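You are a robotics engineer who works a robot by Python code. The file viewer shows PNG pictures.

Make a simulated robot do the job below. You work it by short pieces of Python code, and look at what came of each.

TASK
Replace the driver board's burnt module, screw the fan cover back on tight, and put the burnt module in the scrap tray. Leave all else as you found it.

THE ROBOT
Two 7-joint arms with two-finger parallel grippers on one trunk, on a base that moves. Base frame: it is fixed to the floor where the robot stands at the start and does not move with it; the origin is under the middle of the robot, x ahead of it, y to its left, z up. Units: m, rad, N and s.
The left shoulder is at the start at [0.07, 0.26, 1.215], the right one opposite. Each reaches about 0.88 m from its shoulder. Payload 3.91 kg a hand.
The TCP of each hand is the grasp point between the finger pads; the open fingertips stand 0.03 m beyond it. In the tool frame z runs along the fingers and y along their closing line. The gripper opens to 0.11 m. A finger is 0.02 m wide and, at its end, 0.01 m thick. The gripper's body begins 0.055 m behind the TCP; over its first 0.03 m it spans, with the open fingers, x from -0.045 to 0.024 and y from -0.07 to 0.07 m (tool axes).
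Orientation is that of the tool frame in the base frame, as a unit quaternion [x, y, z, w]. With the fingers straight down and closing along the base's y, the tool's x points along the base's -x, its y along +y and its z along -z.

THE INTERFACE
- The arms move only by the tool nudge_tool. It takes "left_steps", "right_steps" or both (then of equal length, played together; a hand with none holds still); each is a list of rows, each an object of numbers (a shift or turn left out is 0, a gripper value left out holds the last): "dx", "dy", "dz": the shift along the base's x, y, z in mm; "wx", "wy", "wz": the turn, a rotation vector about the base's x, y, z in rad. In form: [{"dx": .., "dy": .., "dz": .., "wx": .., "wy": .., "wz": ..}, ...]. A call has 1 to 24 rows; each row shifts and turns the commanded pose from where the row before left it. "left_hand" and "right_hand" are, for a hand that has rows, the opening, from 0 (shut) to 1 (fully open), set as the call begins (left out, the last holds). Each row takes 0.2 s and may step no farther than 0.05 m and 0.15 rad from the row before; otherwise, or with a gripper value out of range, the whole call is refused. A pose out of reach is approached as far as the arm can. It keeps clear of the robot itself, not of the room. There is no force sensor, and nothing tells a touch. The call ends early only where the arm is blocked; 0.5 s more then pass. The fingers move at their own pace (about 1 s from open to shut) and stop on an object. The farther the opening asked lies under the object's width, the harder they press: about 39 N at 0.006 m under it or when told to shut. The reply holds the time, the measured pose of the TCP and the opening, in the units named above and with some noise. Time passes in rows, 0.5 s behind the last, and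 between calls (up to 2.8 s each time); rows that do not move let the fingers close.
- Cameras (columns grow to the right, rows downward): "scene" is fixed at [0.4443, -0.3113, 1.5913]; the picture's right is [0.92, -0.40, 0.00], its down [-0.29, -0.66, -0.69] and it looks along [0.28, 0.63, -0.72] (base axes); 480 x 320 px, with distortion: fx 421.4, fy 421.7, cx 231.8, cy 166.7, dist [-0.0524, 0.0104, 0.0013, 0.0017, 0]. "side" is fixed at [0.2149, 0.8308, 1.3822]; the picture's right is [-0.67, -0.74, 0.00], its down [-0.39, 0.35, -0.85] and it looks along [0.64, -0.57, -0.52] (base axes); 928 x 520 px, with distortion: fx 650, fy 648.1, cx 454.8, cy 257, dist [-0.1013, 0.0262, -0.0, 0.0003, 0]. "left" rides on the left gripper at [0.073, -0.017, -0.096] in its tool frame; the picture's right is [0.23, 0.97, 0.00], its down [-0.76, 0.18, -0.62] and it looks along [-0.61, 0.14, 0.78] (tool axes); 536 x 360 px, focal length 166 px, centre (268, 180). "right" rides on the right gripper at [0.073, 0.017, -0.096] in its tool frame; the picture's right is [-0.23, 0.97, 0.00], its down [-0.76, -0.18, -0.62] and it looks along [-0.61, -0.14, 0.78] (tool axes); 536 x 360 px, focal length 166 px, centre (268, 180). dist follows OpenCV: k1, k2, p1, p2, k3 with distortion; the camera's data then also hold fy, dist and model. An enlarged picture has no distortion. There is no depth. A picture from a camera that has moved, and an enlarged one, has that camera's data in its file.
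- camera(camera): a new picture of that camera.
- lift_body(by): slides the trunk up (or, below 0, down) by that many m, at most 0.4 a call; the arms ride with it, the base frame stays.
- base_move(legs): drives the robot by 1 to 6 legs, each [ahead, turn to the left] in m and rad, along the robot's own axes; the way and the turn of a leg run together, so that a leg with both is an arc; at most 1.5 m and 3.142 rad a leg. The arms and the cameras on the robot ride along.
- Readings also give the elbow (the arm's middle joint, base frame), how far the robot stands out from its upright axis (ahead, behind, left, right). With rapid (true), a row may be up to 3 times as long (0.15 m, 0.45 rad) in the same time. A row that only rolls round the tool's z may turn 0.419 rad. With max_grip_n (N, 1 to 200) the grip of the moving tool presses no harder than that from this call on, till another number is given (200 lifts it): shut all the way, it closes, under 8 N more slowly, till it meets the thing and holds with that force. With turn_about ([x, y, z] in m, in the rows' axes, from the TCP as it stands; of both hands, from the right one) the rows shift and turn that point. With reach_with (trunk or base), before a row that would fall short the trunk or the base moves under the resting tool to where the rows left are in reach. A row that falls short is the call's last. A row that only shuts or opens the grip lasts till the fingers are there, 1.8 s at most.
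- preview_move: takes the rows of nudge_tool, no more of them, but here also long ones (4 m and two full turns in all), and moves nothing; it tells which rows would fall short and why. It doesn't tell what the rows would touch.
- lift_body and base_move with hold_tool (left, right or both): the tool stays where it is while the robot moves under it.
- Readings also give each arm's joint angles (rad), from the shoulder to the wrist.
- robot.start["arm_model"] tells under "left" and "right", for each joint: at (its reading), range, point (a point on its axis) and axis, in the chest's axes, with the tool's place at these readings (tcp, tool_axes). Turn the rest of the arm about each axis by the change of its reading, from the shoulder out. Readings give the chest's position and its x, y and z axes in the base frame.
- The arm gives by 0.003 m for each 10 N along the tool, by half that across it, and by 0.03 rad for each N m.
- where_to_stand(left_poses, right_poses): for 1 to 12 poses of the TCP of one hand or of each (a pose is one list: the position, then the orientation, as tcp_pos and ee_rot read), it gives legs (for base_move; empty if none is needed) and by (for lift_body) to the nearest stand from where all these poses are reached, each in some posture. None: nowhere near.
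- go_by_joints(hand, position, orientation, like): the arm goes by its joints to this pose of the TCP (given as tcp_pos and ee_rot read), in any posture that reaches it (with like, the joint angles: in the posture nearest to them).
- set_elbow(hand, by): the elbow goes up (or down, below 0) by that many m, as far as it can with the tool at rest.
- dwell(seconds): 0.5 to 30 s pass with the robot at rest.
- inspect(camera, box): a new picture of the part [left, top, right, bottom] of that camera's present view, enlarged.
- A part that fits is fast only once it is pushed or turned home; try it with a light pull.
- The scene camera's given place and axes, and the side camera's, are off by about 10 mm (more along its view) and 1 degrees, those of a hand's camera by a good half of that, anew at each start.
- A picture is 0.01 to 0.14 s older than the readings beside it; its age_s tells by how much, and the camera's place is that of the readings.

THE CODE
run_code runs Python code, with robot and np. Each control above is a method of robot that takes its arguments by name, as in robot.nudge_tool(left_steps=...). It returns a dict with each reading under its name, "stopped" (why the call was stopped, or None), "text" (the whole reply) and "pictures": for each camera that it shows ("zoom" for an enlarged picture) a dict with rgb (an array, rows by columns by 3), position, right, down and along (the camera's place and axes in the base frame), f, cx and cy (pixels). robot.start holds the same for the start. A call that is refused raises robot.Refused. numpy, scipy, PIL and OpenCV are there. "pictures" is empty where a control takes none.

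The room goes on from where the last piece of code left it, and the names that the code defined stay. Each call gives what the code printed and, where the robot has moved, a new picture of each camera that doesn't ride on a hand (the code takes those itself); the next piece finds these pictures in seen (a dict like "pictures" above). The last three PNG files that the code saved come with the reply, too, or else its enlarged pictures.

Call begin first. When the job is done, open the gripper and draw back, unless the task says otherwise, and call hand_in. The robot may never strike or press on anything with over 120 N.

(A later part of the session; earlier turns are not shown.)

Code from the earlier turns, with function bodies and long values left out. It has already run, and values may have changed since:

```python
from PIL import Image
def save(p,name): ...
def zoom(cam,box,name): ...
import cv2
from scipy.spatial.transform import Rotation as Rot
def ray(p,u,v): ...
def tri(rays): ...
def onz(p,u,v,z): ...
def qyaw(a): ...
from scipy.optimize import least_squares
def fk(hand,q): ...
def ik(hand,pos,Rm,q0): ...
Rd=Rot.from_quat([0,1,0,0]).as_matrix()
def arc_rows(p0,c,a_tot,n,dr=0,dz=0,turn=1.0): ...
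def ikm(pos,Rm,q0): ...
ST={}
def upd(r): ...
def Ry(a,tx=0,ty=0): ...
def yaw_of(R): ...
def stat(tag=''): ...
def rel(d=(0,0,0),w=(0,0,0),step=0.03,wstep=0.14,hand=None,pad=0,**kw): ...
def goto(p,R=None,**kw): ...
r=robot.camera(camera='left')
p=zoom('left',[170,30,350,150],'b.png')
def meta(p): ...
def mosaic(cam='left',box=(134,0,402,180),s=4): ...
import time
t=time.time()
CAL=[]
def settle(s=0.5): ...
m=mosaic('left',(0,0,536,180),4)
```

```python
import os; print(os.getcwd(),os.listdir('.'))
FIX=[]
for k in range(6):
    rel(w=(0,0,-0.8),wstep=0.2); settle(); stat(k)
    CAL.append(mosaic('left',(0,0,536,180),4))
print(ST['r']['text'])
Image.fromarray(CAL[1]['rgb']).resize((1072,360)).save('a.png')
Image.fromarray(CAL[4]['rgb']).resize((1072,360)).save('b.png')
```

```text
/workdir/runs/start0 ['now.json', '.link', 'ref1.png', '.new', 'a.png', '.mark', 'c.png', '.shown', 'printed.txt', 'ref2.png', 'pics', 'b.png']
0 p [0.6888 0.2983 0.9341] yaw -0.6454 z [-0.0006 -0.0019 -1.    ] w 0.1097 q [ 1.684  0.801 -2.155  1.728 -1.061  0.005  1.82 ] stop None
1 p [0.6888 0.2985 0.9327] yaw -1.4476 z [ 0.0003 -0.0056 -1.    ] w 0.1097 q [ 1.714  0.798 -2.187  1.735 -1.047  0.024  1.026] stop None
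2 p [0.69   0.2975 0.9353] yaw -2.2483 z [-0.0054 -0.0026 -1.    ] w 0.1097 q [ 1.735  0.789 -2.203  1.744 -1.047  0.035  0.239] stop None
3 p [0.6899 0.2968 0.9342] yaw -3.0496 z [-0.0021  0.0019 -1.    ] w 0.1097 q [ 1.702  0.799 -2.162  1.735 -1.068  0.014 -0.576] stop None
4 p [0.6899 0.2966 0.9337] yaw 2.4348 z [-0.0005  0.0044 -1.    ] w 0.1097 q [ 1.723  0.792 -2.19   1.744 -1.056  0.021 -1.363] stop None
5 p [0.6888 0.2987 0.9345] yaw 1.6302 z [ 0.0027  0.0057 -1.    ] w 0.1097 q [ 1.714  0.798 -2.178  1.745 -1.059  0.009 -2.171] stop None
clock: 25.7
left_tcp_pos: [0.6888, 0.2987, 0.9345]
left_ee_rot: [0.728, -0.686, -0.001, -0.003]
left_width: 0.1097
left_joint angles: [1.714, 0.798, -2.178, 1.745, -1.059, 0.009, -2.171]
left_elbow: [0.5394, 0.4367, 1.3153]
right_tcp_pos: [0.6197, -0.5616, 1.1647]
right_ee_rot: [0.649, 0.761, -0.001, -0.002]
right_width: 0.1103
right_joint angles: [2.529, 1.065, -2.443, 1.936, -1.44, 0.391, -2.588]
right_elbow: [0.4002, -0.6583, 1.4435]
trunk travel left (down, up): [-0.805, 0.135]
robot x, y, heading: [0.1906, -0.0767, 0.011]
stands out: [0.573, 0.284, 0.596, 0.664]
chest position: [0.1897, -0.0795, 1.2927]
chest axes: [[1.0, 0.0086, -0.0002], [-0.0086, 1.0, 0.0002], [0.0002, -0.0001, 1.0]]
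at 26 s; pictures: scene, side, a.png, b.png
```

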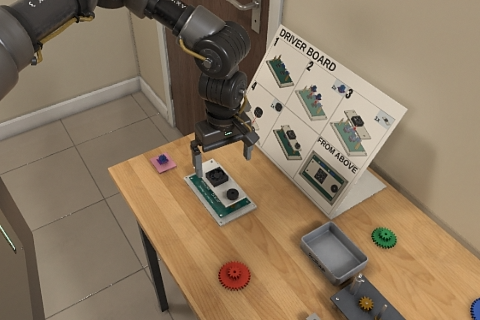

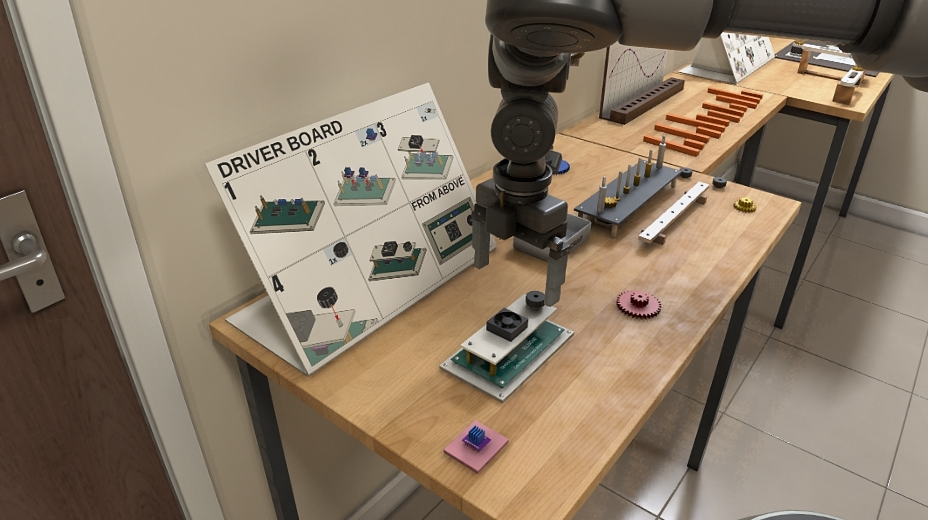

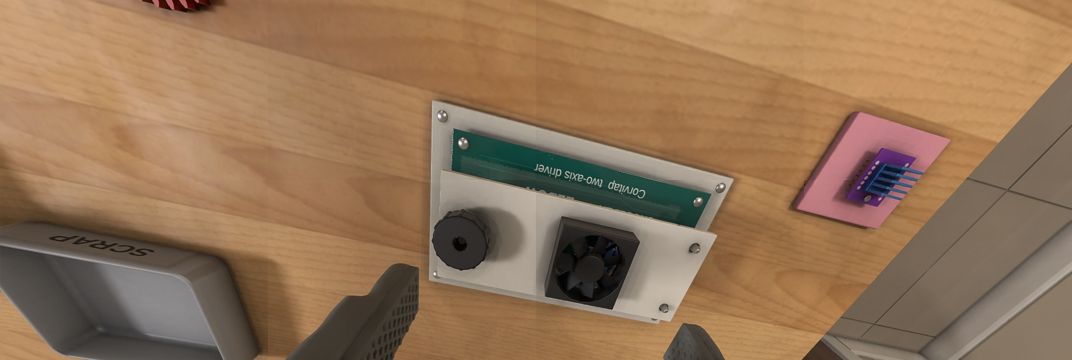

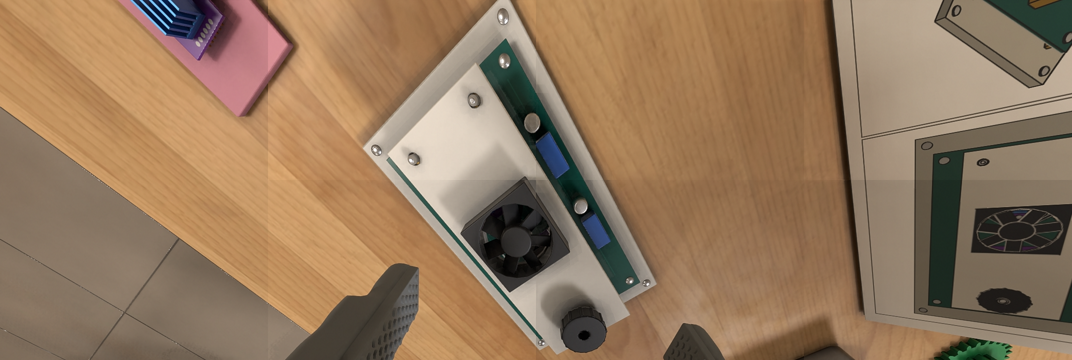

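```python
rel(d=(0,0,0.02)); rel(w=(0,0,3.2),wstep=0.3); settle(); stat()
def tryview(p,R):
    w=Rot.from_matrix(R@ST['R'].T).as_rotvec(); d=(np.array(p)-ST['p'])*1e3
    t=robot.preview_move(left_steps=[dict(dx=float(d[0]),dy=float(d[1]),dz=float(d[2]),wx=float(w[0]),wy=float(w[1]),wz=float(w[2]))])['text']
    if 'every row' not in t: print('skip',t); return False
    goto(p,R); settle(); stat(); return True
for p,R in [([0.68,0.31,0.955],Ry(-1.42,0,0.4)),([0.68,0.28,0.955],Ry(-1.42,0,-0.3)),([0.68,0.30,0.955],Ry(-0.7,0.3,0)),([0.68,0.30,0.955],Ry(0.15,0,-0.4)),([0.67,0.30,0.955],Ry(0.15,-0.35,0)),([0.67,0.30,0.955],Ry(0.15,0.35,0))]:
    if tryview(p,R): CAL.append(mosaic('left',(0,0,536,180),4))
tryview([0.66,0.33,0.98],Ry(0.15)); CAL.append(mosaic('left',(0,0,536,180),4))
print(len(CAL))
```

```text
p [0.6886 0.298  0.9532] yaw -1.4491 z [-0.0041 -0.0017 -1.    ] w 0.1097 q [ 1.639  0.852 -1.939  1.752 -1.251 -0.01   1.005] stop None
 p [0.6793 0.3086 0.9551] yaw -1.4209 z [-0.0569  0.3875 -0.9201] w 0.1097 q [ 1.756  0.572 -2.246  1.765 -1.363 -0.065  1.297] stop None
 p [0.682  0.2818 0.9562] yaw -1.4216 z [ 0.0459 -0.2952 -0.9543] w 0.1097 q [ 1.709  0.983 -2.08   1.801 -0.918  0.164  0.955] stop None
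 p [0.6789 0.3008 0.9555] yaw -0.6928 z [ 0.1932  0.2265 -0.9546] w 0.1097 q [ 1.735  0.78  -2.124  1.983 -1.255 -0.333  2.047] stop None
 p [0.6792 0.2986 0.9543] yaw 0.1429 z [ 0.3832  0.0549 -0.922 ] w 0.1097 q [ 1.663  0.988 -2.03   2.094 -1.054 -0.511  2.724] stop None
 p [0.6704 0.2989 0.954 ] yaw 0.1518 z [ 0.0553 -0.3356 -0.9404] w 0.1097 q [ 1.632  1.073 -1.951  1.803 -0.979  0.178  2.449] stop None
 p [0.6705 0.3015 0.9561] yaw 0.1511 z [-0.0593  0.3372 -0.9396] w 0.1097 q [ 1.775  0.611 -2.215  1.826 -1.36  -0.047  2.887] stop None
 p [0.6606 0.331  0.9795] yaw 0.1442 z [ 0.0081 -0.0014 -1.    ] w 0.1097 q [ 1.827  0.946 -2.138  1.878 -1.178  0.031  2.604] stop None
15
at 44 s; pictures: scene, side, 197_zoom.png, 198_zoom.png, 199_zoom.png
```

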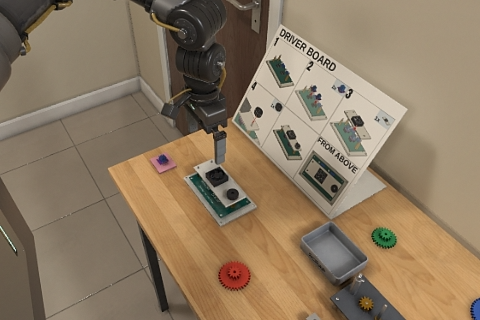

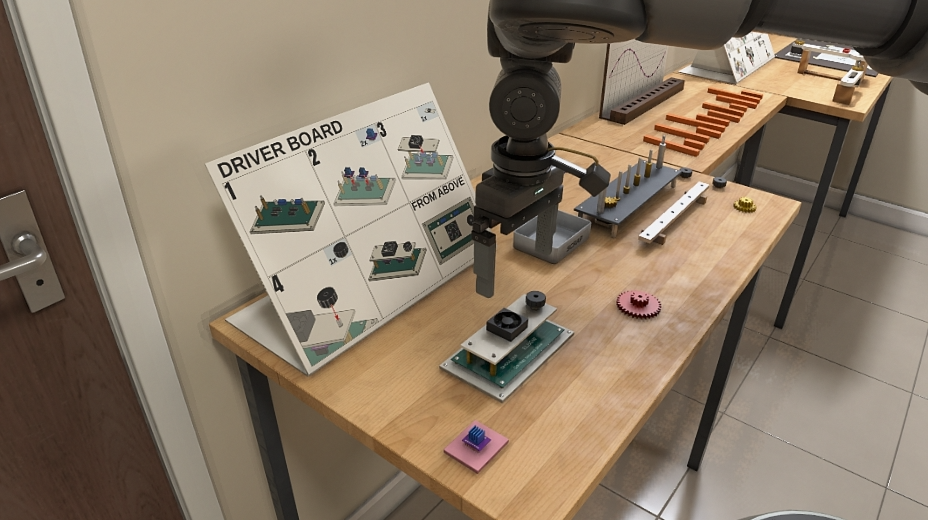

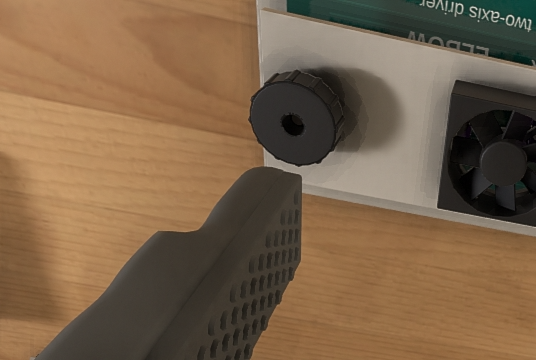

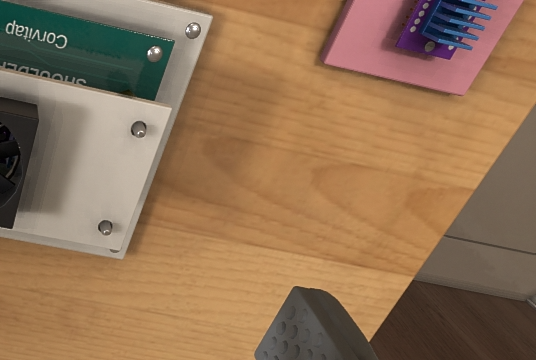

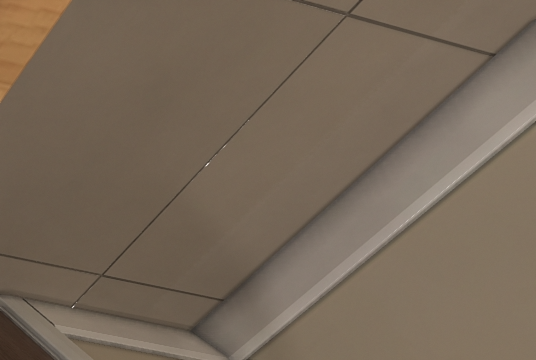

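```python
CORR={'left':np.zeros(7),'scene':np.zeros(7),'side':np.zeros(7),'right':np.zeros(7)}
def campose(p,corr=None):
    if corr is None:
        corr=CORR[p['cam']]
    Rc=np.array([p['right'],p['down'],p['along']]).T
    U,_,Vt=np.linalg.svd(Rc);Rc=U@Vt
    c=np.array(p['position'])+Rc@corr[:3]; R=Rc@Rot.from_rotvec(corr[3:6]).as_matrix()
    if 'own' in p:
        c=c+p['own'][:3]; R=Rot.from_rotvec(p['own'][3:6]).as_matrix()@R
    return c,R,p['f']*(1+corr[6])
def proj(p,X,corr=None):
    c,R,f=campose(p,corr); Y=(np.asarray(X,float)-c)@R
    return np.stack([f*Y[...,0]/Y[...,2]+p['cx'],f*Y[...,1]/Y[...,2]+p['cy']],-1)
def cray(p,uv,corr=None):
    c,R,f=campose(p,corr); uv=np.asarray(uv,float)
    d=np.stack([(uv[...,0]-p['cx'])/f,(uv[...,1]-p['cy'])/f,np.ones(uv.shape[:-1])],-1)@R.T
    return c,d/np.linalg.norm(d,axis=-1,keepdims=True)
def conz(p,uv,z,corr=None):
    c,d=cray(p,uv,corr); return c+d*((z-c[2])/d[...,2])[...,None]
def ortho(p,ctr,size,res,z,yaw=0.0):
    # picture: up = +x (turned by yaw), left = +y
    nw,nh=int(size[1]/res),int(size[0]/res)
    a=-(np.arange(nh)+0.5-nh/2)*res; b=-(np.arange(nw)+0.5-nw/2)*res
    A,B=np.meshgrid(a,b,indexing='ij'); c,s=np.cos(yaw),np.sin(yaw)
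    X=np.stack([ctr[0]+c*A-s*B,ctr[1]+s*A+c*B,np.full_like(A,z)],-1)
    uv=(proj(p,X)-0.5).astype(np.float32)
    cc,R,f=campose(p); front=((X-cc)@R[:,2])>0.01
    img=cv2.remap(p['rgb'],uv[...,0],uv[...,1],cv2.INTER_LINEAR)
    ok=front&(uv[...,0]>0)&(uv[...,1]>0)&(uv[...,0]<p['rgb'].shape[1]-1)&(uv[...,1]<p['rgb'].shape[0]-1)
    img[~ok]=0
    return img,X,ok
def bp(img,s1=1.0,s2=5):
    g=np.log(img.astype(np.float32).mean(2)+10); return cv2.GaussianBlur(g,(0,0),s1)-cv2.GaussianBlur(g,(0,0),s2)
def show(imgs,name,cols=None,maxw=1100):
    cols=cols or len(imgs); h=max(i.shape[0] for i in imgs); w=max(i.shape[1] for i in imgs)
    rows=(len(imgs)+cols-1)//cols; o=np.zeros((rows*h,cols*w,3),np.uint8)
    for k,i in enumerate(imgs):
        if i.ndim==2: i=np.repeat(i[...,None],3,2)
        r_,c_=divmod(k,cols); o[r_*h:r_*h+i.shape[0],c_*w:c_*w+i.shape[1]]=i
    s=min(1,maxw/o.shape[1],maxw/o.shape[0])
    if s<1: o=cv2.resize(o,None,fx=s,fy=s,interpolation=cv2.INTER_AREA)
    Image.fromarray(o).save(name); return s
O=[ortho(m,(0.67,0.30),(0.4,0.48),0.0004,0.805) for m in CAL]
show([o[0] for o in O[:12]],'a.png',4)
show([np.clip(bp(O[k][0])*3000+128,0,255).astype(np.uint8)[400:900,0:550] for k in (0,4)],'b.png')
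```

```text
at 44 s; pictures: a.png, b.png
```

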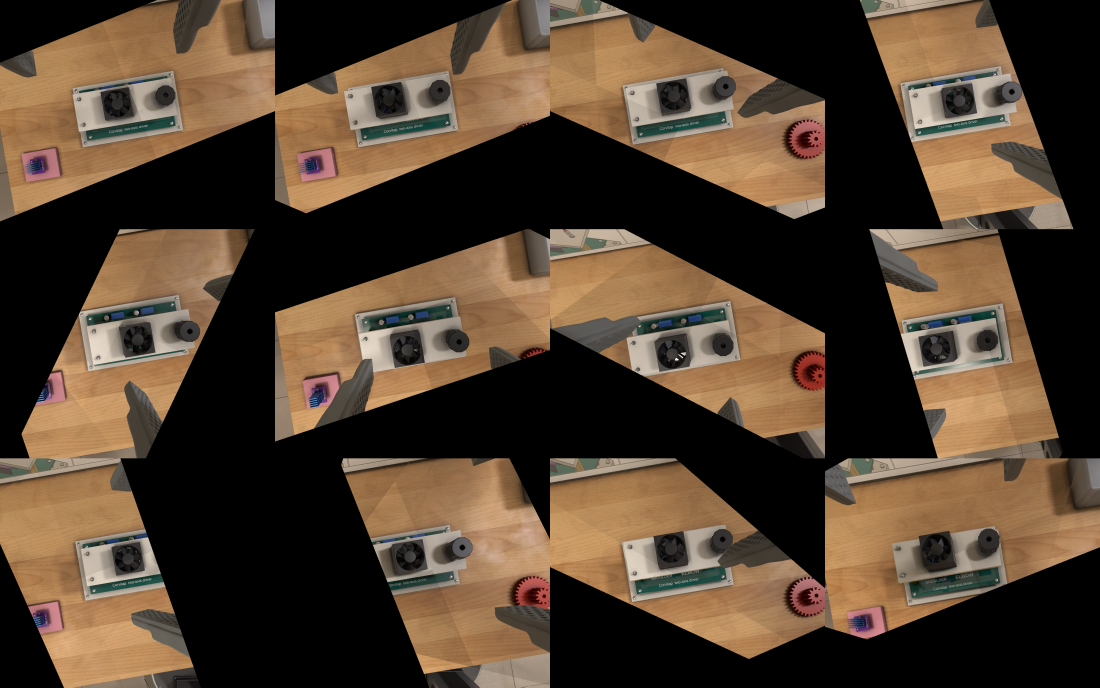

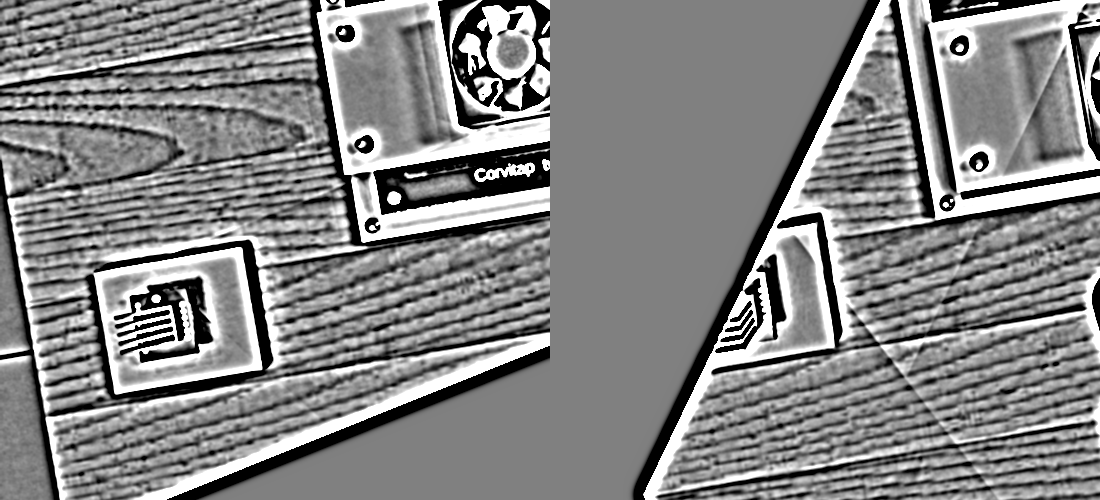

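```python
def woodmask(img,ok):
    h=cv2.cvtColor(cv2.GaussianBlur(img,(0,0),1.5),cv2.COLOR_RGB2HSV)
    m=(h[...,0]>=9)&(h[...,0]<=22)&(h[...,1]>75)&(h[...,2]>70)&ok
    return cv2.erode(m.astype(np.uint8),np.ones((17,17),np.uint8))
def prep(m,z,ctr=(0.67,0.30),size=(0.4,0.48),res=0.0004,s1=1.0):
    img,X,ok=ortho(m,ctr,size,res,z); b=np.clip(bp(img,s1,4),-0.04,0.04); w=woodmask(img,ok)
    return dict(b=(b*w).astype(np.float32),w=w,X=X,m=m)
def subpix(S,j,i):
    P=S[j-1:j+2,i-1:i+2]
    g=np.array([(P[1,2]-P[1,0])/2,(P[2,1]-P[0,1])/2]); Hh=np.array([[P[1,2]-2*P[1,1]+P[1,0],(P[2,2]-P[2,0]-P[0,2]+P[0,0])/4],[0,P[2,1]-2*P[1,1]+P[0,1]]]);Hh[1,0]=Hh[0,1]
    if np.linalg.det(Hh)<=1e-9: return None
    d=-np.linalg.solve(Hh,g)
    return d if np.abs(d).max()<1.5 else None
def match(A,B,h=30,s=25,stride=50,thr=0.6):
    out=[];H,W=A['b'].shape;X=A['X'];ex=X[0,1]-X[0,0];ey=X[1,0]-X[0,0]
    for y in range(h+s,H-h-s,stride):
        for x in range(h+s,W-h-s,stride):
            if A['w'][y-h:y+h+1,x-h:x+h+1].mean()<0.97 or B['w'][y-h:y+h+1,x-h:x+h+1].mean()<0.95: continue
            S=cv2.matchTemplate(B['b'][y-h-s:y+h+s+1,x-h-s:x+h+s+1],A['b'][y-h:y+h+1,x-h:x+h+1],cv2.TM_CCOEFF_NORMED)
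            j,i=np.unravel_index(S.argmax(),S.shape)
            if S[j,i]<thr or min(i,j)==0 or max(i,j)==2*s: continue
            d=subpix(S,j,i)
            if d is None: continue
            out.append((proj(A['m'],X[y,x]),proj(B['m'],X[y,x]+ex*(i+d[0]-s)+ey*(j+d[1]-s))))
    return np.array(out)
ZT=0.805
for it,s in enumerate((28,8)):
    PP=[prep(m,ZT) for m in CAL]
    MM=[(a,b,match(PP[a],PP[b],s=s)) for a in range(len(CAL)) for b in range(a)]
    MM=[x for x in MM if len(x[2])>0]
    def res(x):
        corr=np.r_[x[:6],0]
        return np.concatenate([((conz(CAL[a],M[:,0],x[6],corr)-conz(CAL[b],M[:,1],x[6],corr))[:,:2]*1e3).ravel() for a,b,M in MM])
    so=least_squares(res,np.r_[CORR['left'][:6],ZT],loss='soft_l1',f_scale=0.3,x_scale=1e-3)
    CORR['left'][:6]=so.x[:6];ZT=so.x[6]
    print(sum(len(x[2]) for x in MM),so.x*1e3,'median resid mm',np.median(np.abs(so.fun)),np.percentile(np.abs(so.fun),90))
```

```text
3805 [ -7.1647  -1.1032   1.8136   0.4881  -0.1141   6.1238 798.7758] median resid mm 0.6300873248509253 1.6603970257900058
5039 [ -7.7053  -0.9399   1.8961   1.2565   0.768    6.479  798.7052] median resid mm 0.6241642396204727 1.5764995537891904
at 44 s; pictures: none, as the robot has not moved
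```

```python
from scipy.sparse import lil_matrix
def fit(views,MM,sp=0.0007,sr=0.003,ff=True,tilt=False):
    n=len(views)
    def res(x):
        corr=np.r_[x[:6],x[7] if ff else 0]
        V=[dict(views[k],own=x[8+6*k:14+6*k]) for k in range(n)]
        r=[((conz(V[a],M[:,0],x[6],corr)-conz(V[b],M[:,1],x[6],corr))[:,:2]*1e3/0.3).ravel() for a,b,M in MM]
        r=np.concatenate(r); r=np.sign(r)*np.sqrt(2*(np.sqrt(1+(r/0.5)**2)-1))*0.5
        o=x[8:].reshape(n,6)
        return np.r_[r,(o[:,:3]/sp).ravel(),(o[:,3:]/sr).ravel(),x[7]/0.01]
    so=least_squares(res,np.r_[CORR['left'][:6],ZT,0,np.zeros(6*n)],x_scale=1e-3,max_nfev=15)
    return so
so=fit(CAL,MM)
print(so.x[:8]*1e3, 'med',np.median(np.abs(so.fun))*0.3)
OWN=so.x[8:].reshape(-1,6)
for k in range(len(CAL)):
    # shift at the TCP
    c,R,f=campose(CAL[k]); dt=OWN[k,:3]+np.cross(OWN[k,3:],CAL[k]['tcp']-c)
    print(k,'yaw %.2f'%yaw_of(CAL[k]['Rt']),np.round(OWN[k]*1e3,2),np.round(dt*1e3,2))
print(np.sqrt(np.diag(np.linalg.inv(so.jac.T@so.jac)))[:8]*1e3)
```

```text
[ -7.9912  -0.3006   2.9235   3.4035   3.1816   3.0998 800.2364  -0.1091] med 0.016591080759607652
0 yaw 0.15 [-0.26  0.07 -0.59  0.36 -0.27 -0.8 ] [-0.21  0.05 -0.56]
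1 yaw 0.15 [-0.39  1.02  0.62 -0.45 -0.03 -0.23] [-0.38  0.97  0.6 ]
2 yaw -0.65 [ 0.55  0.28 -0.07 -0.29 -0.56 -0.94] [ 0.58  0.18 -0.03]
3 yaw -1.45 [ 0.28  0.52  0.09 -0.73 -0.25  1.83] [0.43 0.51 0.15]
4 yaw -2.25 [-0.48  0.42  0.2  -0.62  0.87 -0.42] [-0.59  0.37  0.27]
5 yaw -3.05 [-1.33 -0.89  0.26  1.22 -1.97  1.18] [-1.11 -0.86  0.09]
6 yaw 2.43 [ 0.54  0.44  0.49 -0.32  1.68  0.1 ] [0.38 0.4  0.59]
7 yaw 1.63 [ 1.06 -0.31 -0.2  -0.67 -0.24  0.89] [ 1.02 -0.4  -0.25]
8 yaw -1.42 [ 0.36 -0.21 -0.07 -0.05  0.63 -1.62] [ 0.25 -0.27 -0.09]
9 yaw -1.42 [ 0.74  0.11  0.09 -0.81 -0.43 -0.91] [0.68 0.02 0.18]
10 yaw -0.69 [-0.45 -0.96 -0.81 -0.44  0.94  0.08] [-0.53 -0.99 -0.89]
11 yaw 0.14 [-0.26  0.26 -0.23  0.37  0.63  0.04] [-0.29  0.29 -0.27]
12 yaw 0.15 [ 0.18 -0.73  0.18 -0.5   0.03  0.39] [ 0.18 -0.75  0.18]
13 yaw 0.15 [-1.23  0.47  0.4   0.03 -0.18  1.57] [-1.32  0.57  0.42]
14 yaw 0.14 [ 0.68 -0.48 -0.36  0.89  0.58 -0.66] [ 0.65 -0.44 -0.37]
[0.3103 0.5641 1.1609 0.7856 2.161  2.5275 1.6337 0.1994]
at 44 s; pictures: none, as the robot has not moved
```

```python
so=fit(CAL,MM,sp=0.0007,sr=0.001,ff=False)
print(so.x[:8]*1e3); print(np.sqrt(np.diag(np.linalg.inv(so.jac.T@so.jac)))[:7]*1e3)
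OWN=so.x[8:].reshape(-1,6); print(OWN.std(0)*1e3)
CORR['left'][:6]=so.x[:6];ZT=so.x[6]
for k in range(len(CAL)): CAL[k]['own']=OWN[k].copy()
MC,MS=(0.68,0.28),(0.48,0.6)
def buildmap(views):
    PP=[prep(m,ZT,MC,MS) for m in views]
    Wt=[]
    for P in PP:
        c=campose(P['m'])[0]; d=np.linalg.norm(P['X']-c,axis=-1); Wt.append(P['w']*((c[2]-ZT)/d**2)**2)
    sw=sum(Wt); b=sum(P['b']*w for P,w in zip(PP,Wt))/(sw+1e-9)
    return dict(b=b.astype(np.float32),w=(sw>0).astype(np.uint8),X=PP[0]['X'])
MAP=buildmap(CAL)
show([np.clip(MAP['b']*3000+128,0,255).astype(np.uint8)],'a.png')
def locate(m,s=12,sp=0.001,sr=0.002,its=2,verbose=True,s1=1.0,thr=0.6,stride=36):
    m.setdefault('own',np.zeros(6))
    for it in range(its):
        P=prep(m,ZT,MC,MS,s1=s1); h=26; H,W=P['b'].shape; X=P['X'];ex=X[0,1]-X[0,0];ey=X[1,0]-X[0,0]; U=[];Y=[]
        for y in range(h+s,H-h-s,stride):
            for x in range(h+s,W-h-s,stride):
                if P['w'][y-h:y+h+1,x-h:x+h+1].mean()<0.97 or MAP['w'][y-h:y+h+1,x-h:x+h+1].mean()<0.95: continue
                S=cv2.matchTemplate(MAP['b'][y-h-s:y+h+s+1,x-h-s:x+h+s+1],P['b'][y-h:y+h+1,x-h:x+h+1],cv2.TM_CCOEFF_NORMED)
                j,i=np.unravel_index(S.argmax(),S.shape)
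                if S[j,i]<thr or min(i,j)==0 or max(i,j)==2*s: continue
                d=subpix(S,j,i)
                if d is None: continue
                U.append(proj(m,X[y,x]));Y.append(X[y,x]+ex*(i+d[0]-s)+ey*(j+d[1]-s))
        U=np.array(U);Y=np.array(Y)
        if len(U)<6: print('locate: too few',len(U)); return m
        def res(o): 
            r=((conz(dict(m,own=o),U,ZT)-Y)[:,:2]*1e3/0.1).ravel()
            return np.r_[np.sign(r)*np.sqrt(2*np.log1p(r**2/2)) if it else np.sign(r)*np.sqrt(2*(np.sqrt(1+r**2)-1)),o[:3]/sp,o[3:]/sr]
        so=least_squares(res,m['own'],x_scale=1e-3); m['own']=so.x; s=5
    e=np.abs((conz(m,U,ZT)-Y)[:,:2])*1e3
    if verbose: print('located',m['cam'],len(U),'med %.3f'%np.median(e),'own',np.round(m['own']*1e3,2))
    return m
for k in (0,3,5): locate(dict(CAL[k],own=np.zeros(6))); print(np.round(OWN[k]*1e3,2))
```

```text
[ -7.9461  -0.3088   2.9282   3.3766   2.8194   3.584  800.2636   0.    ]
[0.2212 0.5634 1.1598 0.2829 0.8169 0.9587 1.6329]
[0.6781 0.5546 0.3884 0.5434 0.7181 0.9482]
located left 296 med 0.007 own [-0.27  0.03 -0.6   0.47 -0.33 -0.79]
[-0.26  0.05 -0.6   0.4  -0.28 -0.81]
located left 152 med 0.006 own [ 0.31  0.53  0.1  -0.66 -0.17  1.8 ]
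[ 0.31  0.51  0.11 -0.56 -0.18  1.79]
located left 246 med 0.009 own [-1.34 -0.9   0.27  1.34 -2.03  1.14]
[-1.27 -0.87  0.25  1.23 -1.77  1.14]
at 44 s; pictures: a.png
```

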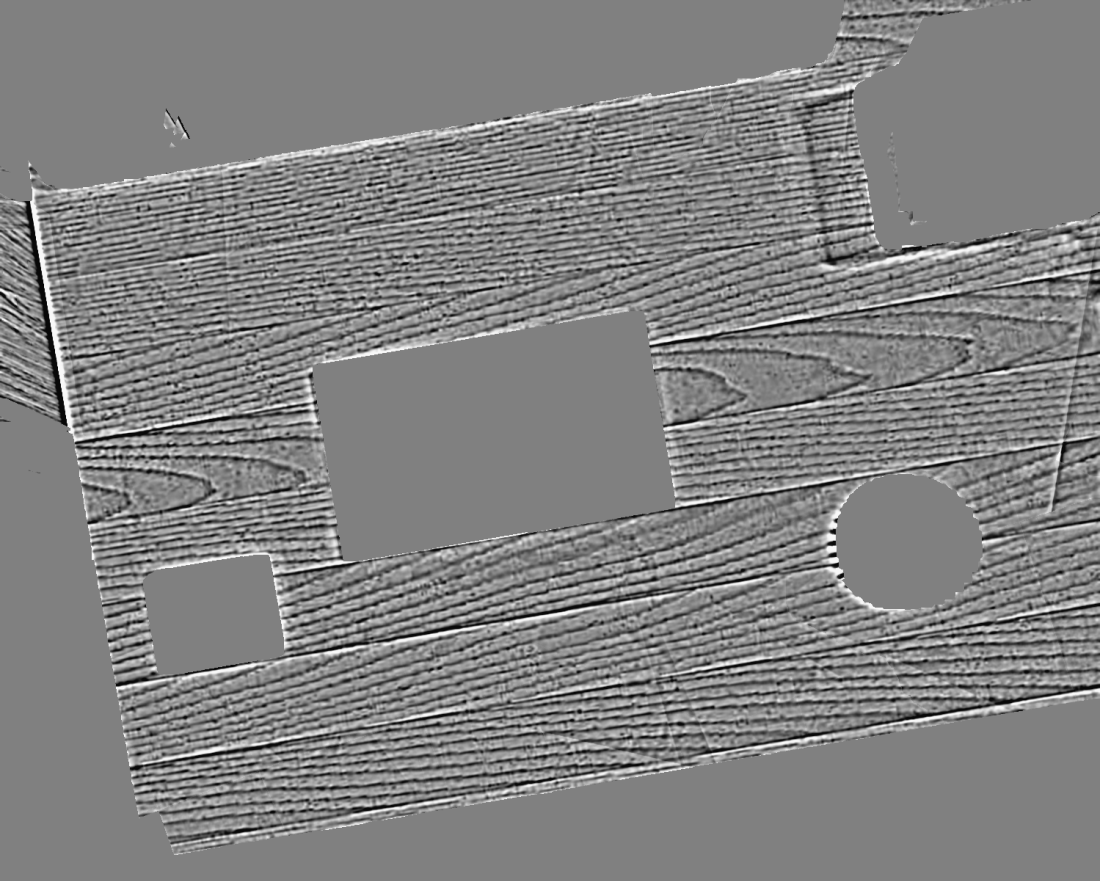

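```python
def fmosaic(cam,box,s=5):
    W,H={'scene':(480,320),'side':(928,520)}[cam]; tw,th=W/s,H/s
    xs=np.linspace(box[0],max(box[0],box[2]-tw),max(1,int(np.ceil((box[2]-box[0]-tw)/(tw*0.9)))+1)); ys=np.linspace(box[1],max(box[1],box[3]-th),max(1,int(np.ceil((box[3]-box[1]-th)/(th*0.9)))+1))
    T=[robot.inspect(camera=cam,box=[float(x),float(y),float(x+tw),float(y+th)])['pictures']['zoom'] for y in ys for x in xs]
    f=float(np.mean([t['f'] for t in T]))
    x0=min(-t['cx']/t['f'] for t in T);x1=max((W-t['cx'])/t['f'] for t in T);y0=min(-t['cy']/t['f'] for t in T);y1=max((H-t['cy'])/t['f'] for t in T)
    cx,cy=-x0*f,-y0*f; w,h=int((x1-x0)*f),int((y1-y0)*f); img=np.zeros((h,w,3),np.uint8)
    for t in T:
        k=f/t['f']; A=np.array([[k,0,k*(0.5-t['cx'])+cx-0.5],[0,k,k*(0.5-t['cy'])+cy-0.5]])
        wi=cv2.warpAffine(t['rgb'],A,(w,h),flags=cv2.INTER_CUBIC); mk=cv2.warpAffine(np.full((H,W),255,np.uint8),A,(w,h))==255
        img[mk]=wi[mk]
    return dict(rgb=img,f=f,cx=cx,cy=cy,cam=cam,**{k:T[0][k] for k in ('position','right','down','along')})
SD=fmosaic('side',(330,280,680,500),4); SC=fmosaic('scene',(110,130,330,300),5)
show([ortho(m,MC,MS,0.001,ZT)[0] for m in (CAL[0],SD,SC)],'a.png',2)
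for m in (SD,SC):
    locate(m,s=45,sp=0.02,sr=0.03,its=3,thr=0.5); locate(m,s=6,sp=0.02,sr=0.03,its=2,thr=0.5)
show([ortho(m,MC,MS,0.001,ZT)[0] for m in (CAL[0],SD,SC)],'b.png',2)
```

```text
located side 368 med 0.016 own [ -0.04 -11.53   2.13   7.61   7.59  10.27]
located side 368 med 0.016 own [ -0.04 -11.53   2.13   7.61   7.59  10.27]
located scene 523 med 0.015 own [-6.73 -2.96 -2.04 -0.82 -8.8   0.35]
located scene 523 med 0.015 own [-6.73 -2.96 -2.04 -0.82 -8.8   0.35]
at 44 s; pictures: a.png, b.png
```

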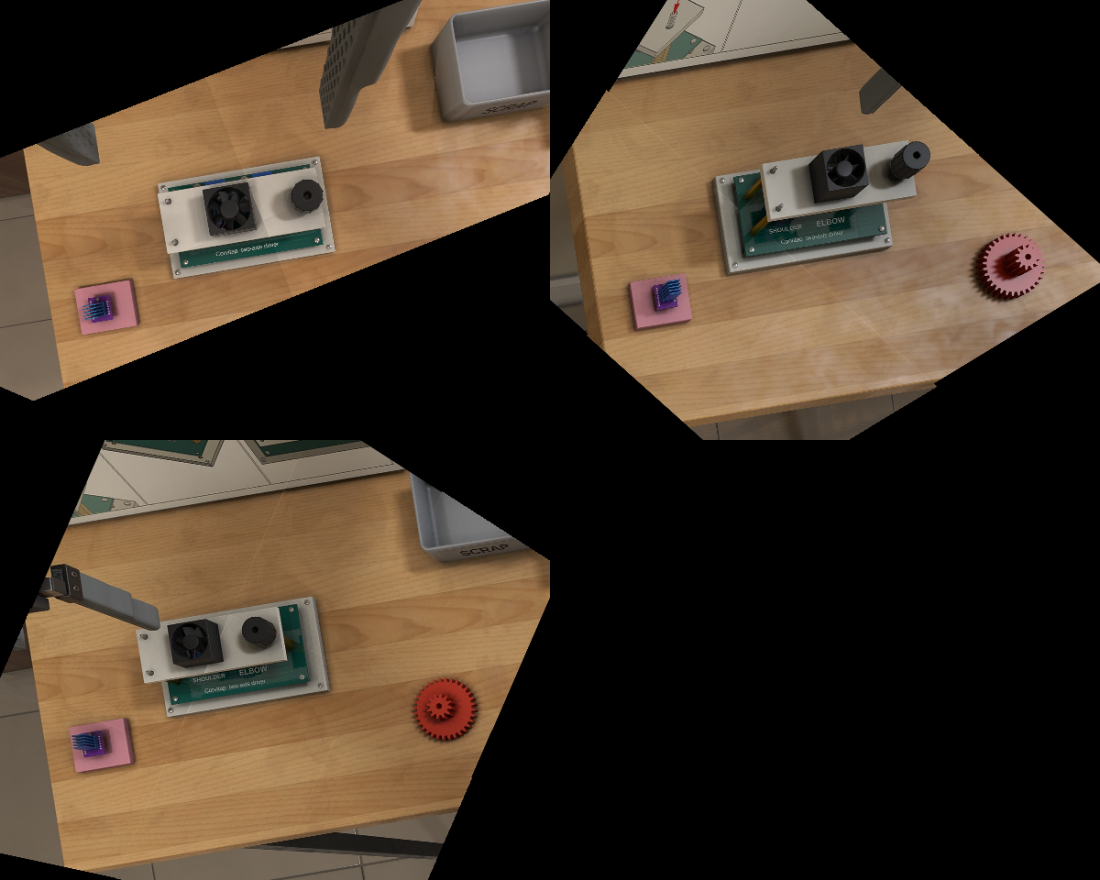

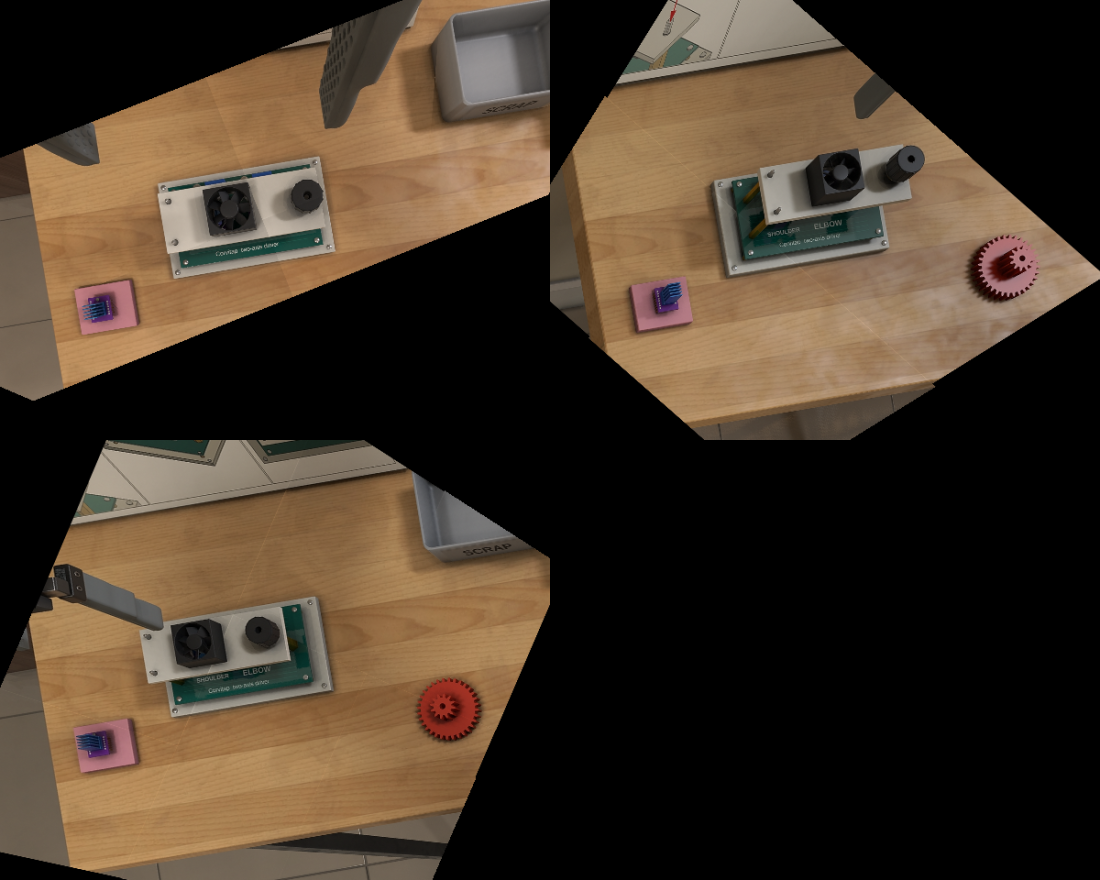

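```python
FOWN={'side':SD['own'].copy(),'scene':SC['own'].copy()}
def gridded(p,ctr,size,res,z,yaw,g=0.01):
    img,X,ok=ortho(p,ctr,size,res,z,yaw); img=img.copy(); H,W=img.shape[:2]; ov=img.copy()
    for k in range(-30,31):
        x=int(round(W/2-k*g/res-0.5)); y=int(round(H/2-k*g/res-0.5))
        if 0<=x<W: cv2.line(ov,(x,0),(x,H),(0,255,255),1); cv2.putText(img,'%g'%(k*g*1e3),(x+2,10),0,0.35,(255,255,0),1)
        if 0<=y<H: cv2.line(ov,(0,y),(W,y),(0,255,255),1); cv2.putText(img,'%g'%(k*g*1e3),(2,y-2),0,0.35,(255,255,0),1)
    return cv2.addWeighted(img,0.8,ov,0.2,0)
def sweep(views,ctr,size,zs,yaw,res=0.0002):
    sc=[]
    for z in zs:
        G=[]
        for m in views:
            g=cv2.GaussianBlur(np.log(ortho(m,ctr,size,res,z,yaw)[0].astype(np.float32).mean(2)+10),(0,0),1.0)
            gx,gy=cv2.Sobel(g,cv2.CV_32F,1,0),cv2.Sobel(g,cv2.CV_32F,0,1); n=np.sqrt(gx**2+gy**2+0.1**2)
            v=np.r_[(gx/n).ravel(),(gy/n).ravel()]; G.append(v/(np.linalg.norm(v)+1e-9))
        G=np.array(G);C=G@G.T; n=len(views); sc.append((C.sum()-np.trace(C))/(n*(n-1)))
    sc=np.array(sc); pk=[i for i in range(1,len(zs)-1) if sc[i]>sc[i-1] and sc[i]>=sc[i+1]]
    pk.sort(key=lambda i:-sc[i]); return [(round(float(zs[i]),4),round(float(sc[i]),2)) for i in pk[:5]]
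BY=0.16;BC=np.array([0.682,0.305])
VV=[CAL[k] for k in (0,1,2,5,6,8,10,12,14)]
print(sweep(VV,BC,(0.1,0.18),np.arange(0.80,0.88,0.0005),BY,0.0004))
```

```text
[(0.845, 0.28), (0.809, 0.22), (0.8125, 0.22), (0.8135, 0.22), (0.824, 0.19)]
at 44 s; pictures: none, as the robot has not moved
```

```python
show([gridded(CAL[k],BC,(0.1,0.18),0.000175,0.845,BY) for k in (0,5)],'a.png',1,1200)
def B2W(a,b,z=0): c,s=np.cos(BY),np.sin(BY); return np.array([BC[0]+c*a-s*b,BC[1]+s*a+c*b,z])
def W2B(X): c,s=np.cos(BY),np.sin(BY); d=np.asarray(X)[...,:2]-BC; return np.stack([c*d[...,0]+s*d[...,1],-s*d[...,0]+c*d[...,1],np.asarray(X)[...,2]],-1)
print('nut',sweep(VV,B2W(0,-0.05),(0.03,0.03),np.arange(0.84,0.88,0.00025),BY))
print('fan',sweep(VV,B2W(0,0.01),(0.04,0.04),np.arange(0.84,0.88,0.00025),BY))
print('pins',sweep(VV,B2W(0,0.06),(0.06,0.03),np.arange(0.84,0.86,0.00025),BY))
```

```text
nut [(0.86, 0.39), (0.8445, 0.27), (0.8507, 0.27), (0.8492, 0.27), (0.8475, 0.27)]
fan [(0.857, 0.36), (0.8582, 0.35), (0.8467, 0.18), (0.8462, 0.18), (0.878, 0.06)]
pins [(0.8445, 0.52)]
at 44 s; pictures: a.png
```

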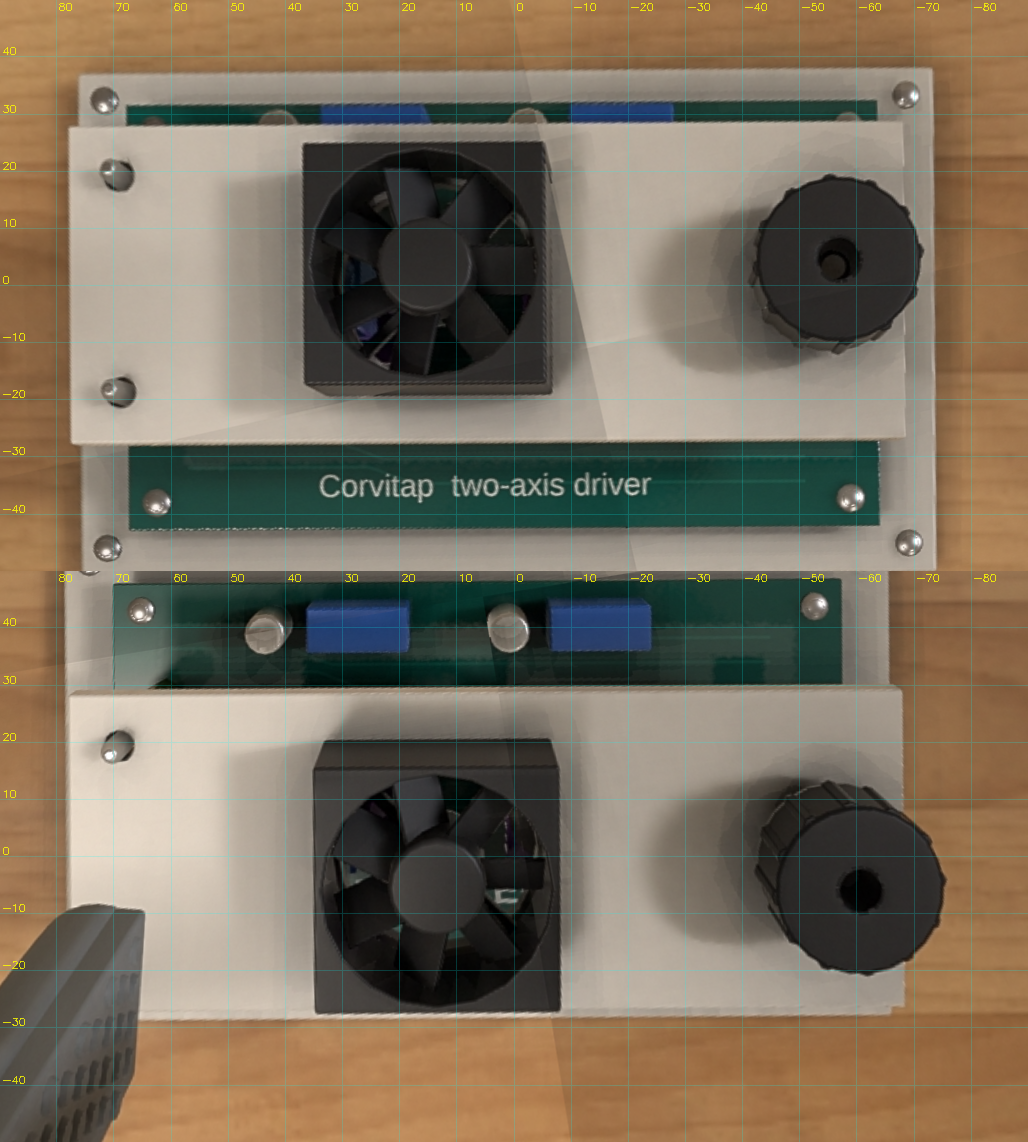

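```python
BY=0.167
show([gridded(CAL[k],B2W(0,-0.053),(0.044,0.044),0.00012,0.860,BY,0.005) for k in (0,5,3)]+[gridded(CAL[k],B2W(0,0.014),(0.055,0.055),0.00015,0.8582,BY,0.005) for k in (0,5,3)],'a.png',3,1200)
def look(cam,X,s=6):
    W,H={'scene':(480,320),'side':(928,520)}[cam]; p=dict(robot.start['pictures'][cam]); p.update(cam=cam,own=FOWN[cam])
    u,v=proj(p,np.array(X)); tw,th=W/s,H/s
    x0=float(np.clip(u-tw/2,0,W-tw));y0=float(np.clip(v-th/2,0,H-th))
    z=dict(robot.inspect(camera=cam,box=[x0,y0,x0+tw,y0+th])['pictures']['zoom']); z.update(cam=cam,own=FOWN[cam]); return z
a=look('side',B2W(0,-0.01,0.84)); save(a,'b.png')
a2=look('scene',B2W(0,-0.02,0.84)); show([cv2.resize(a2['rgb'],None,fx=2,fy=2,interpolation=cv2.INTER_CUBIC)],'c.png')
```

```text
at 44 s; pictures: a.png, b.png, c.png
```

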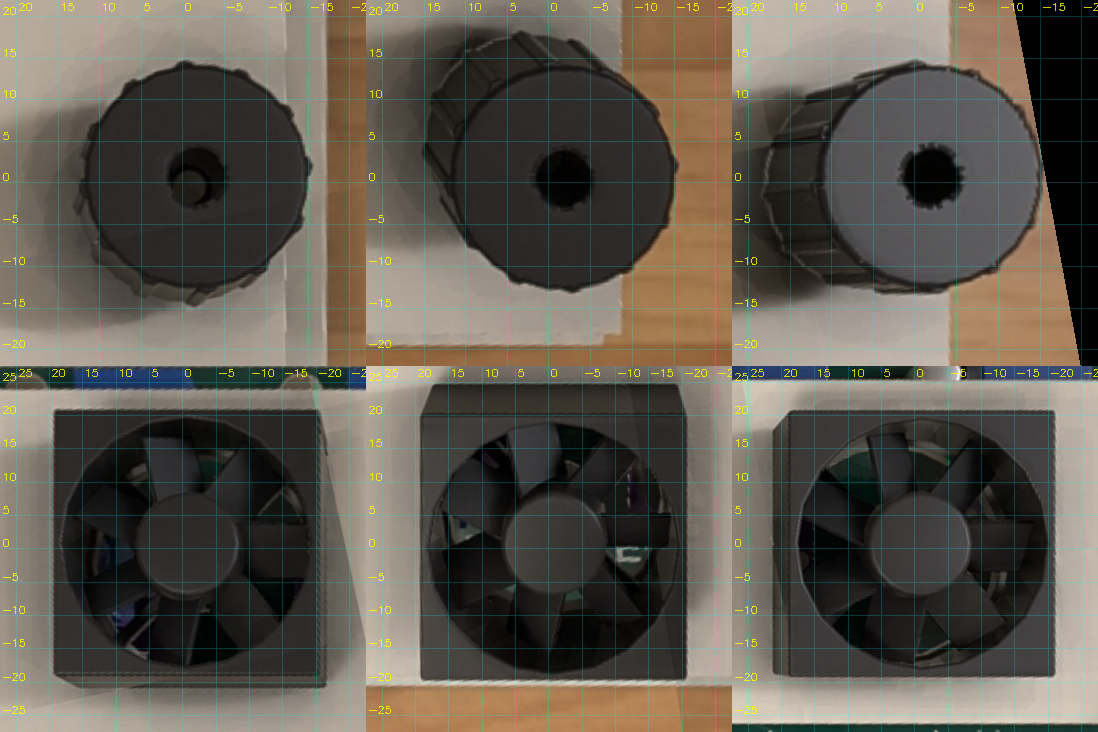

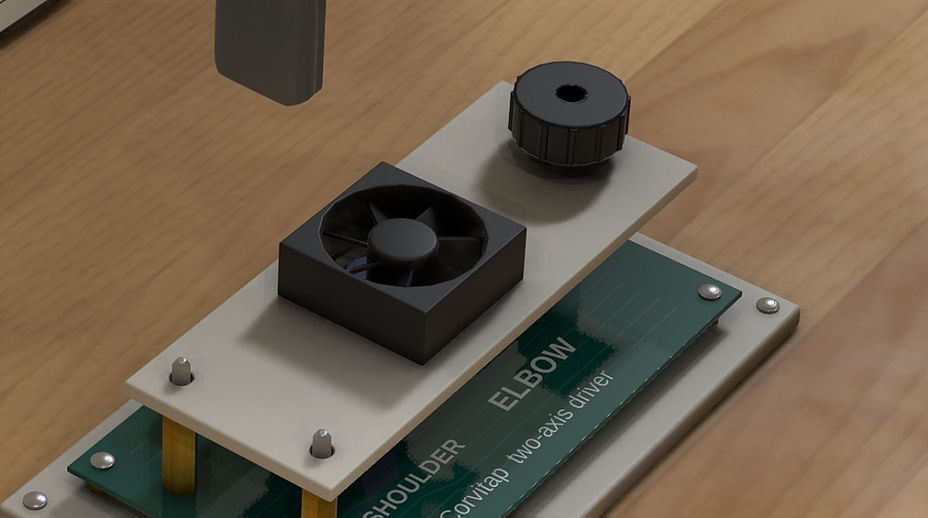

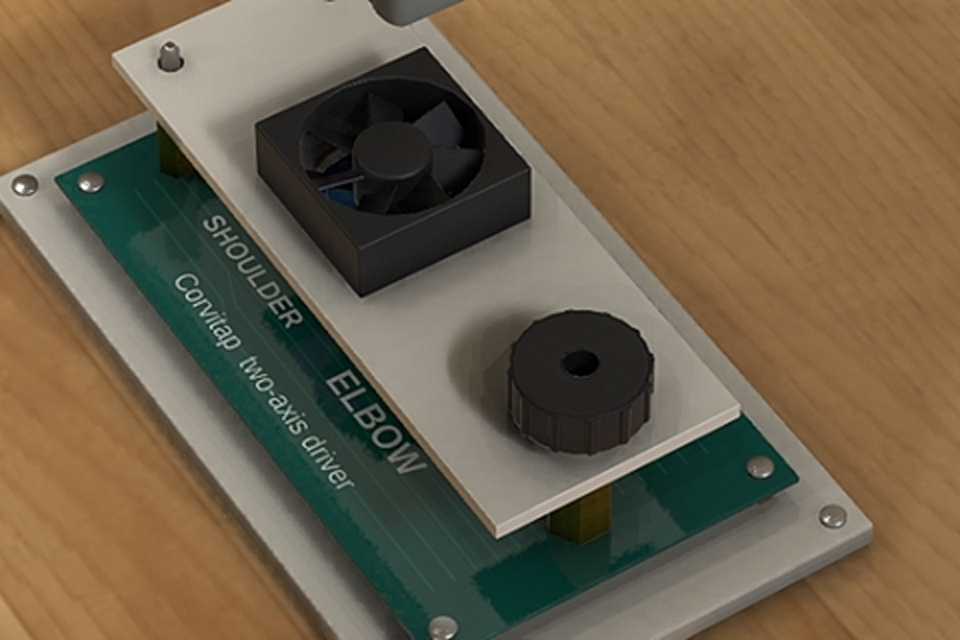

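```python
NUT=B2W(0.0006,-0.0548,0.860); FAN=B2W(0.0007,0.0145,0.8585); print(NUT,FAN)
tm=np.mean([m['Rt'].T@(m['position']-m['tcp']) for m in CAL],0)
Rm=Rot.from_matrix([m['Rt'].T@np.array([m['right'],m['down'],m['along']]).T for m in CAL]).mean().as_matrix()
print(tm,Rm)
def truepose(m):
    c,R,f=campose(m); k=CORR['left']
    Rcn=R@Rot.from_rotvec(k[3:6]).as_matrix().T; cn=c-Rcn@k[:3]
    Rt=Rcn@Rm.T; return cn-Rt@tm,Rt
def snap(box=(0,0,536,180),s=4,verbose=False):
    m=mosaic('left',box,s); locate(m,verbose=verbose); m['P'],m['RT']=truepose(m); m['w']=ST['w']; return m
def pt(m,tag=''): print(tag,'true p',m['P'],'yaw %.4f'%yaw_of(m['RT']),'z',m['RT'][:,2],'| read-true mm',np.round((m['tcp']-m['P'])*1e3,2),'w',m['w'])
def drawpts(p,lines,col=(0,255,0),up=1,img=None):
    img=(cv2.resize(p['rgb'],None,fx=up,fy=up,interpolation=cv2.INTER_CUBIC) if img is None else img).copy()
    for L in lines:
        uv=(proj(p,np.array(L))*up-0.5)*16
        cv2.polylines(img,[uv.round().astype(np.int32)],False,col,1,cv2.LINE_AA,4)
    return img
def fingers(P,R,w,L=0.03):
    out=[]
    for s in (1,-1):
        y0,y1=s*w/2,s*(w/2+0.01)
        out.append([[-.01,y0,L],[.01,y0,L],[.01,y1,L],[-.01,y1,L],[-.01,y0,L]])
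        for x in (-.01,.01):
            for y in (y0,y1): out.append([[x,y,L],[x,y,L-0.02]])
    return [np.array(l)@R.T+P for l in out]
goto([NUT[0],NUT[1],0.915],Ry(BY),hand=0.36); settle(); stat()
m=snap(); pt(m)
F=fingers(m['P'],m['RT'],m['w'])
a=look('side',m['P']+[0,0,-0.03]); b=look('scene',m['P']+[0,0,-0.03])
show([drawpts(a,F)],'a.png'); show([drawpts(b,F,up=2)],'b.png')
show([drawpts(m,F)[330:720,800:1400]],'c.png')
```

```text
[0.6917 0.2511 0.86  ] [0.6803 0.3194 0.8585]
[ 0.0728 -0.0171 -0.0951] [[ 0.2272 -0.761  -0.6076]
 [ 0.9738  0.178   0.1413]
 [ 0.0006 -0.6238  0.7816]]
 p [0.6911 0.2505 0.916 ] yaw 0.1762 z [-0.004  -0.0004 -1.    ] w 0.0392 q [ 1.597  0.716 -2.058  1.73  -1.108 -0.049  2.733] stop None
 true p [0.6908 0.2508 0.9156] yaw 0.1746 z [-0.0042  0.0019 -1.    ] | read-true mm [ 0.26 -0.26  0.35] w 0.0392
at 46 s; pictures: scene, side, a.png, b.png, c.png
```

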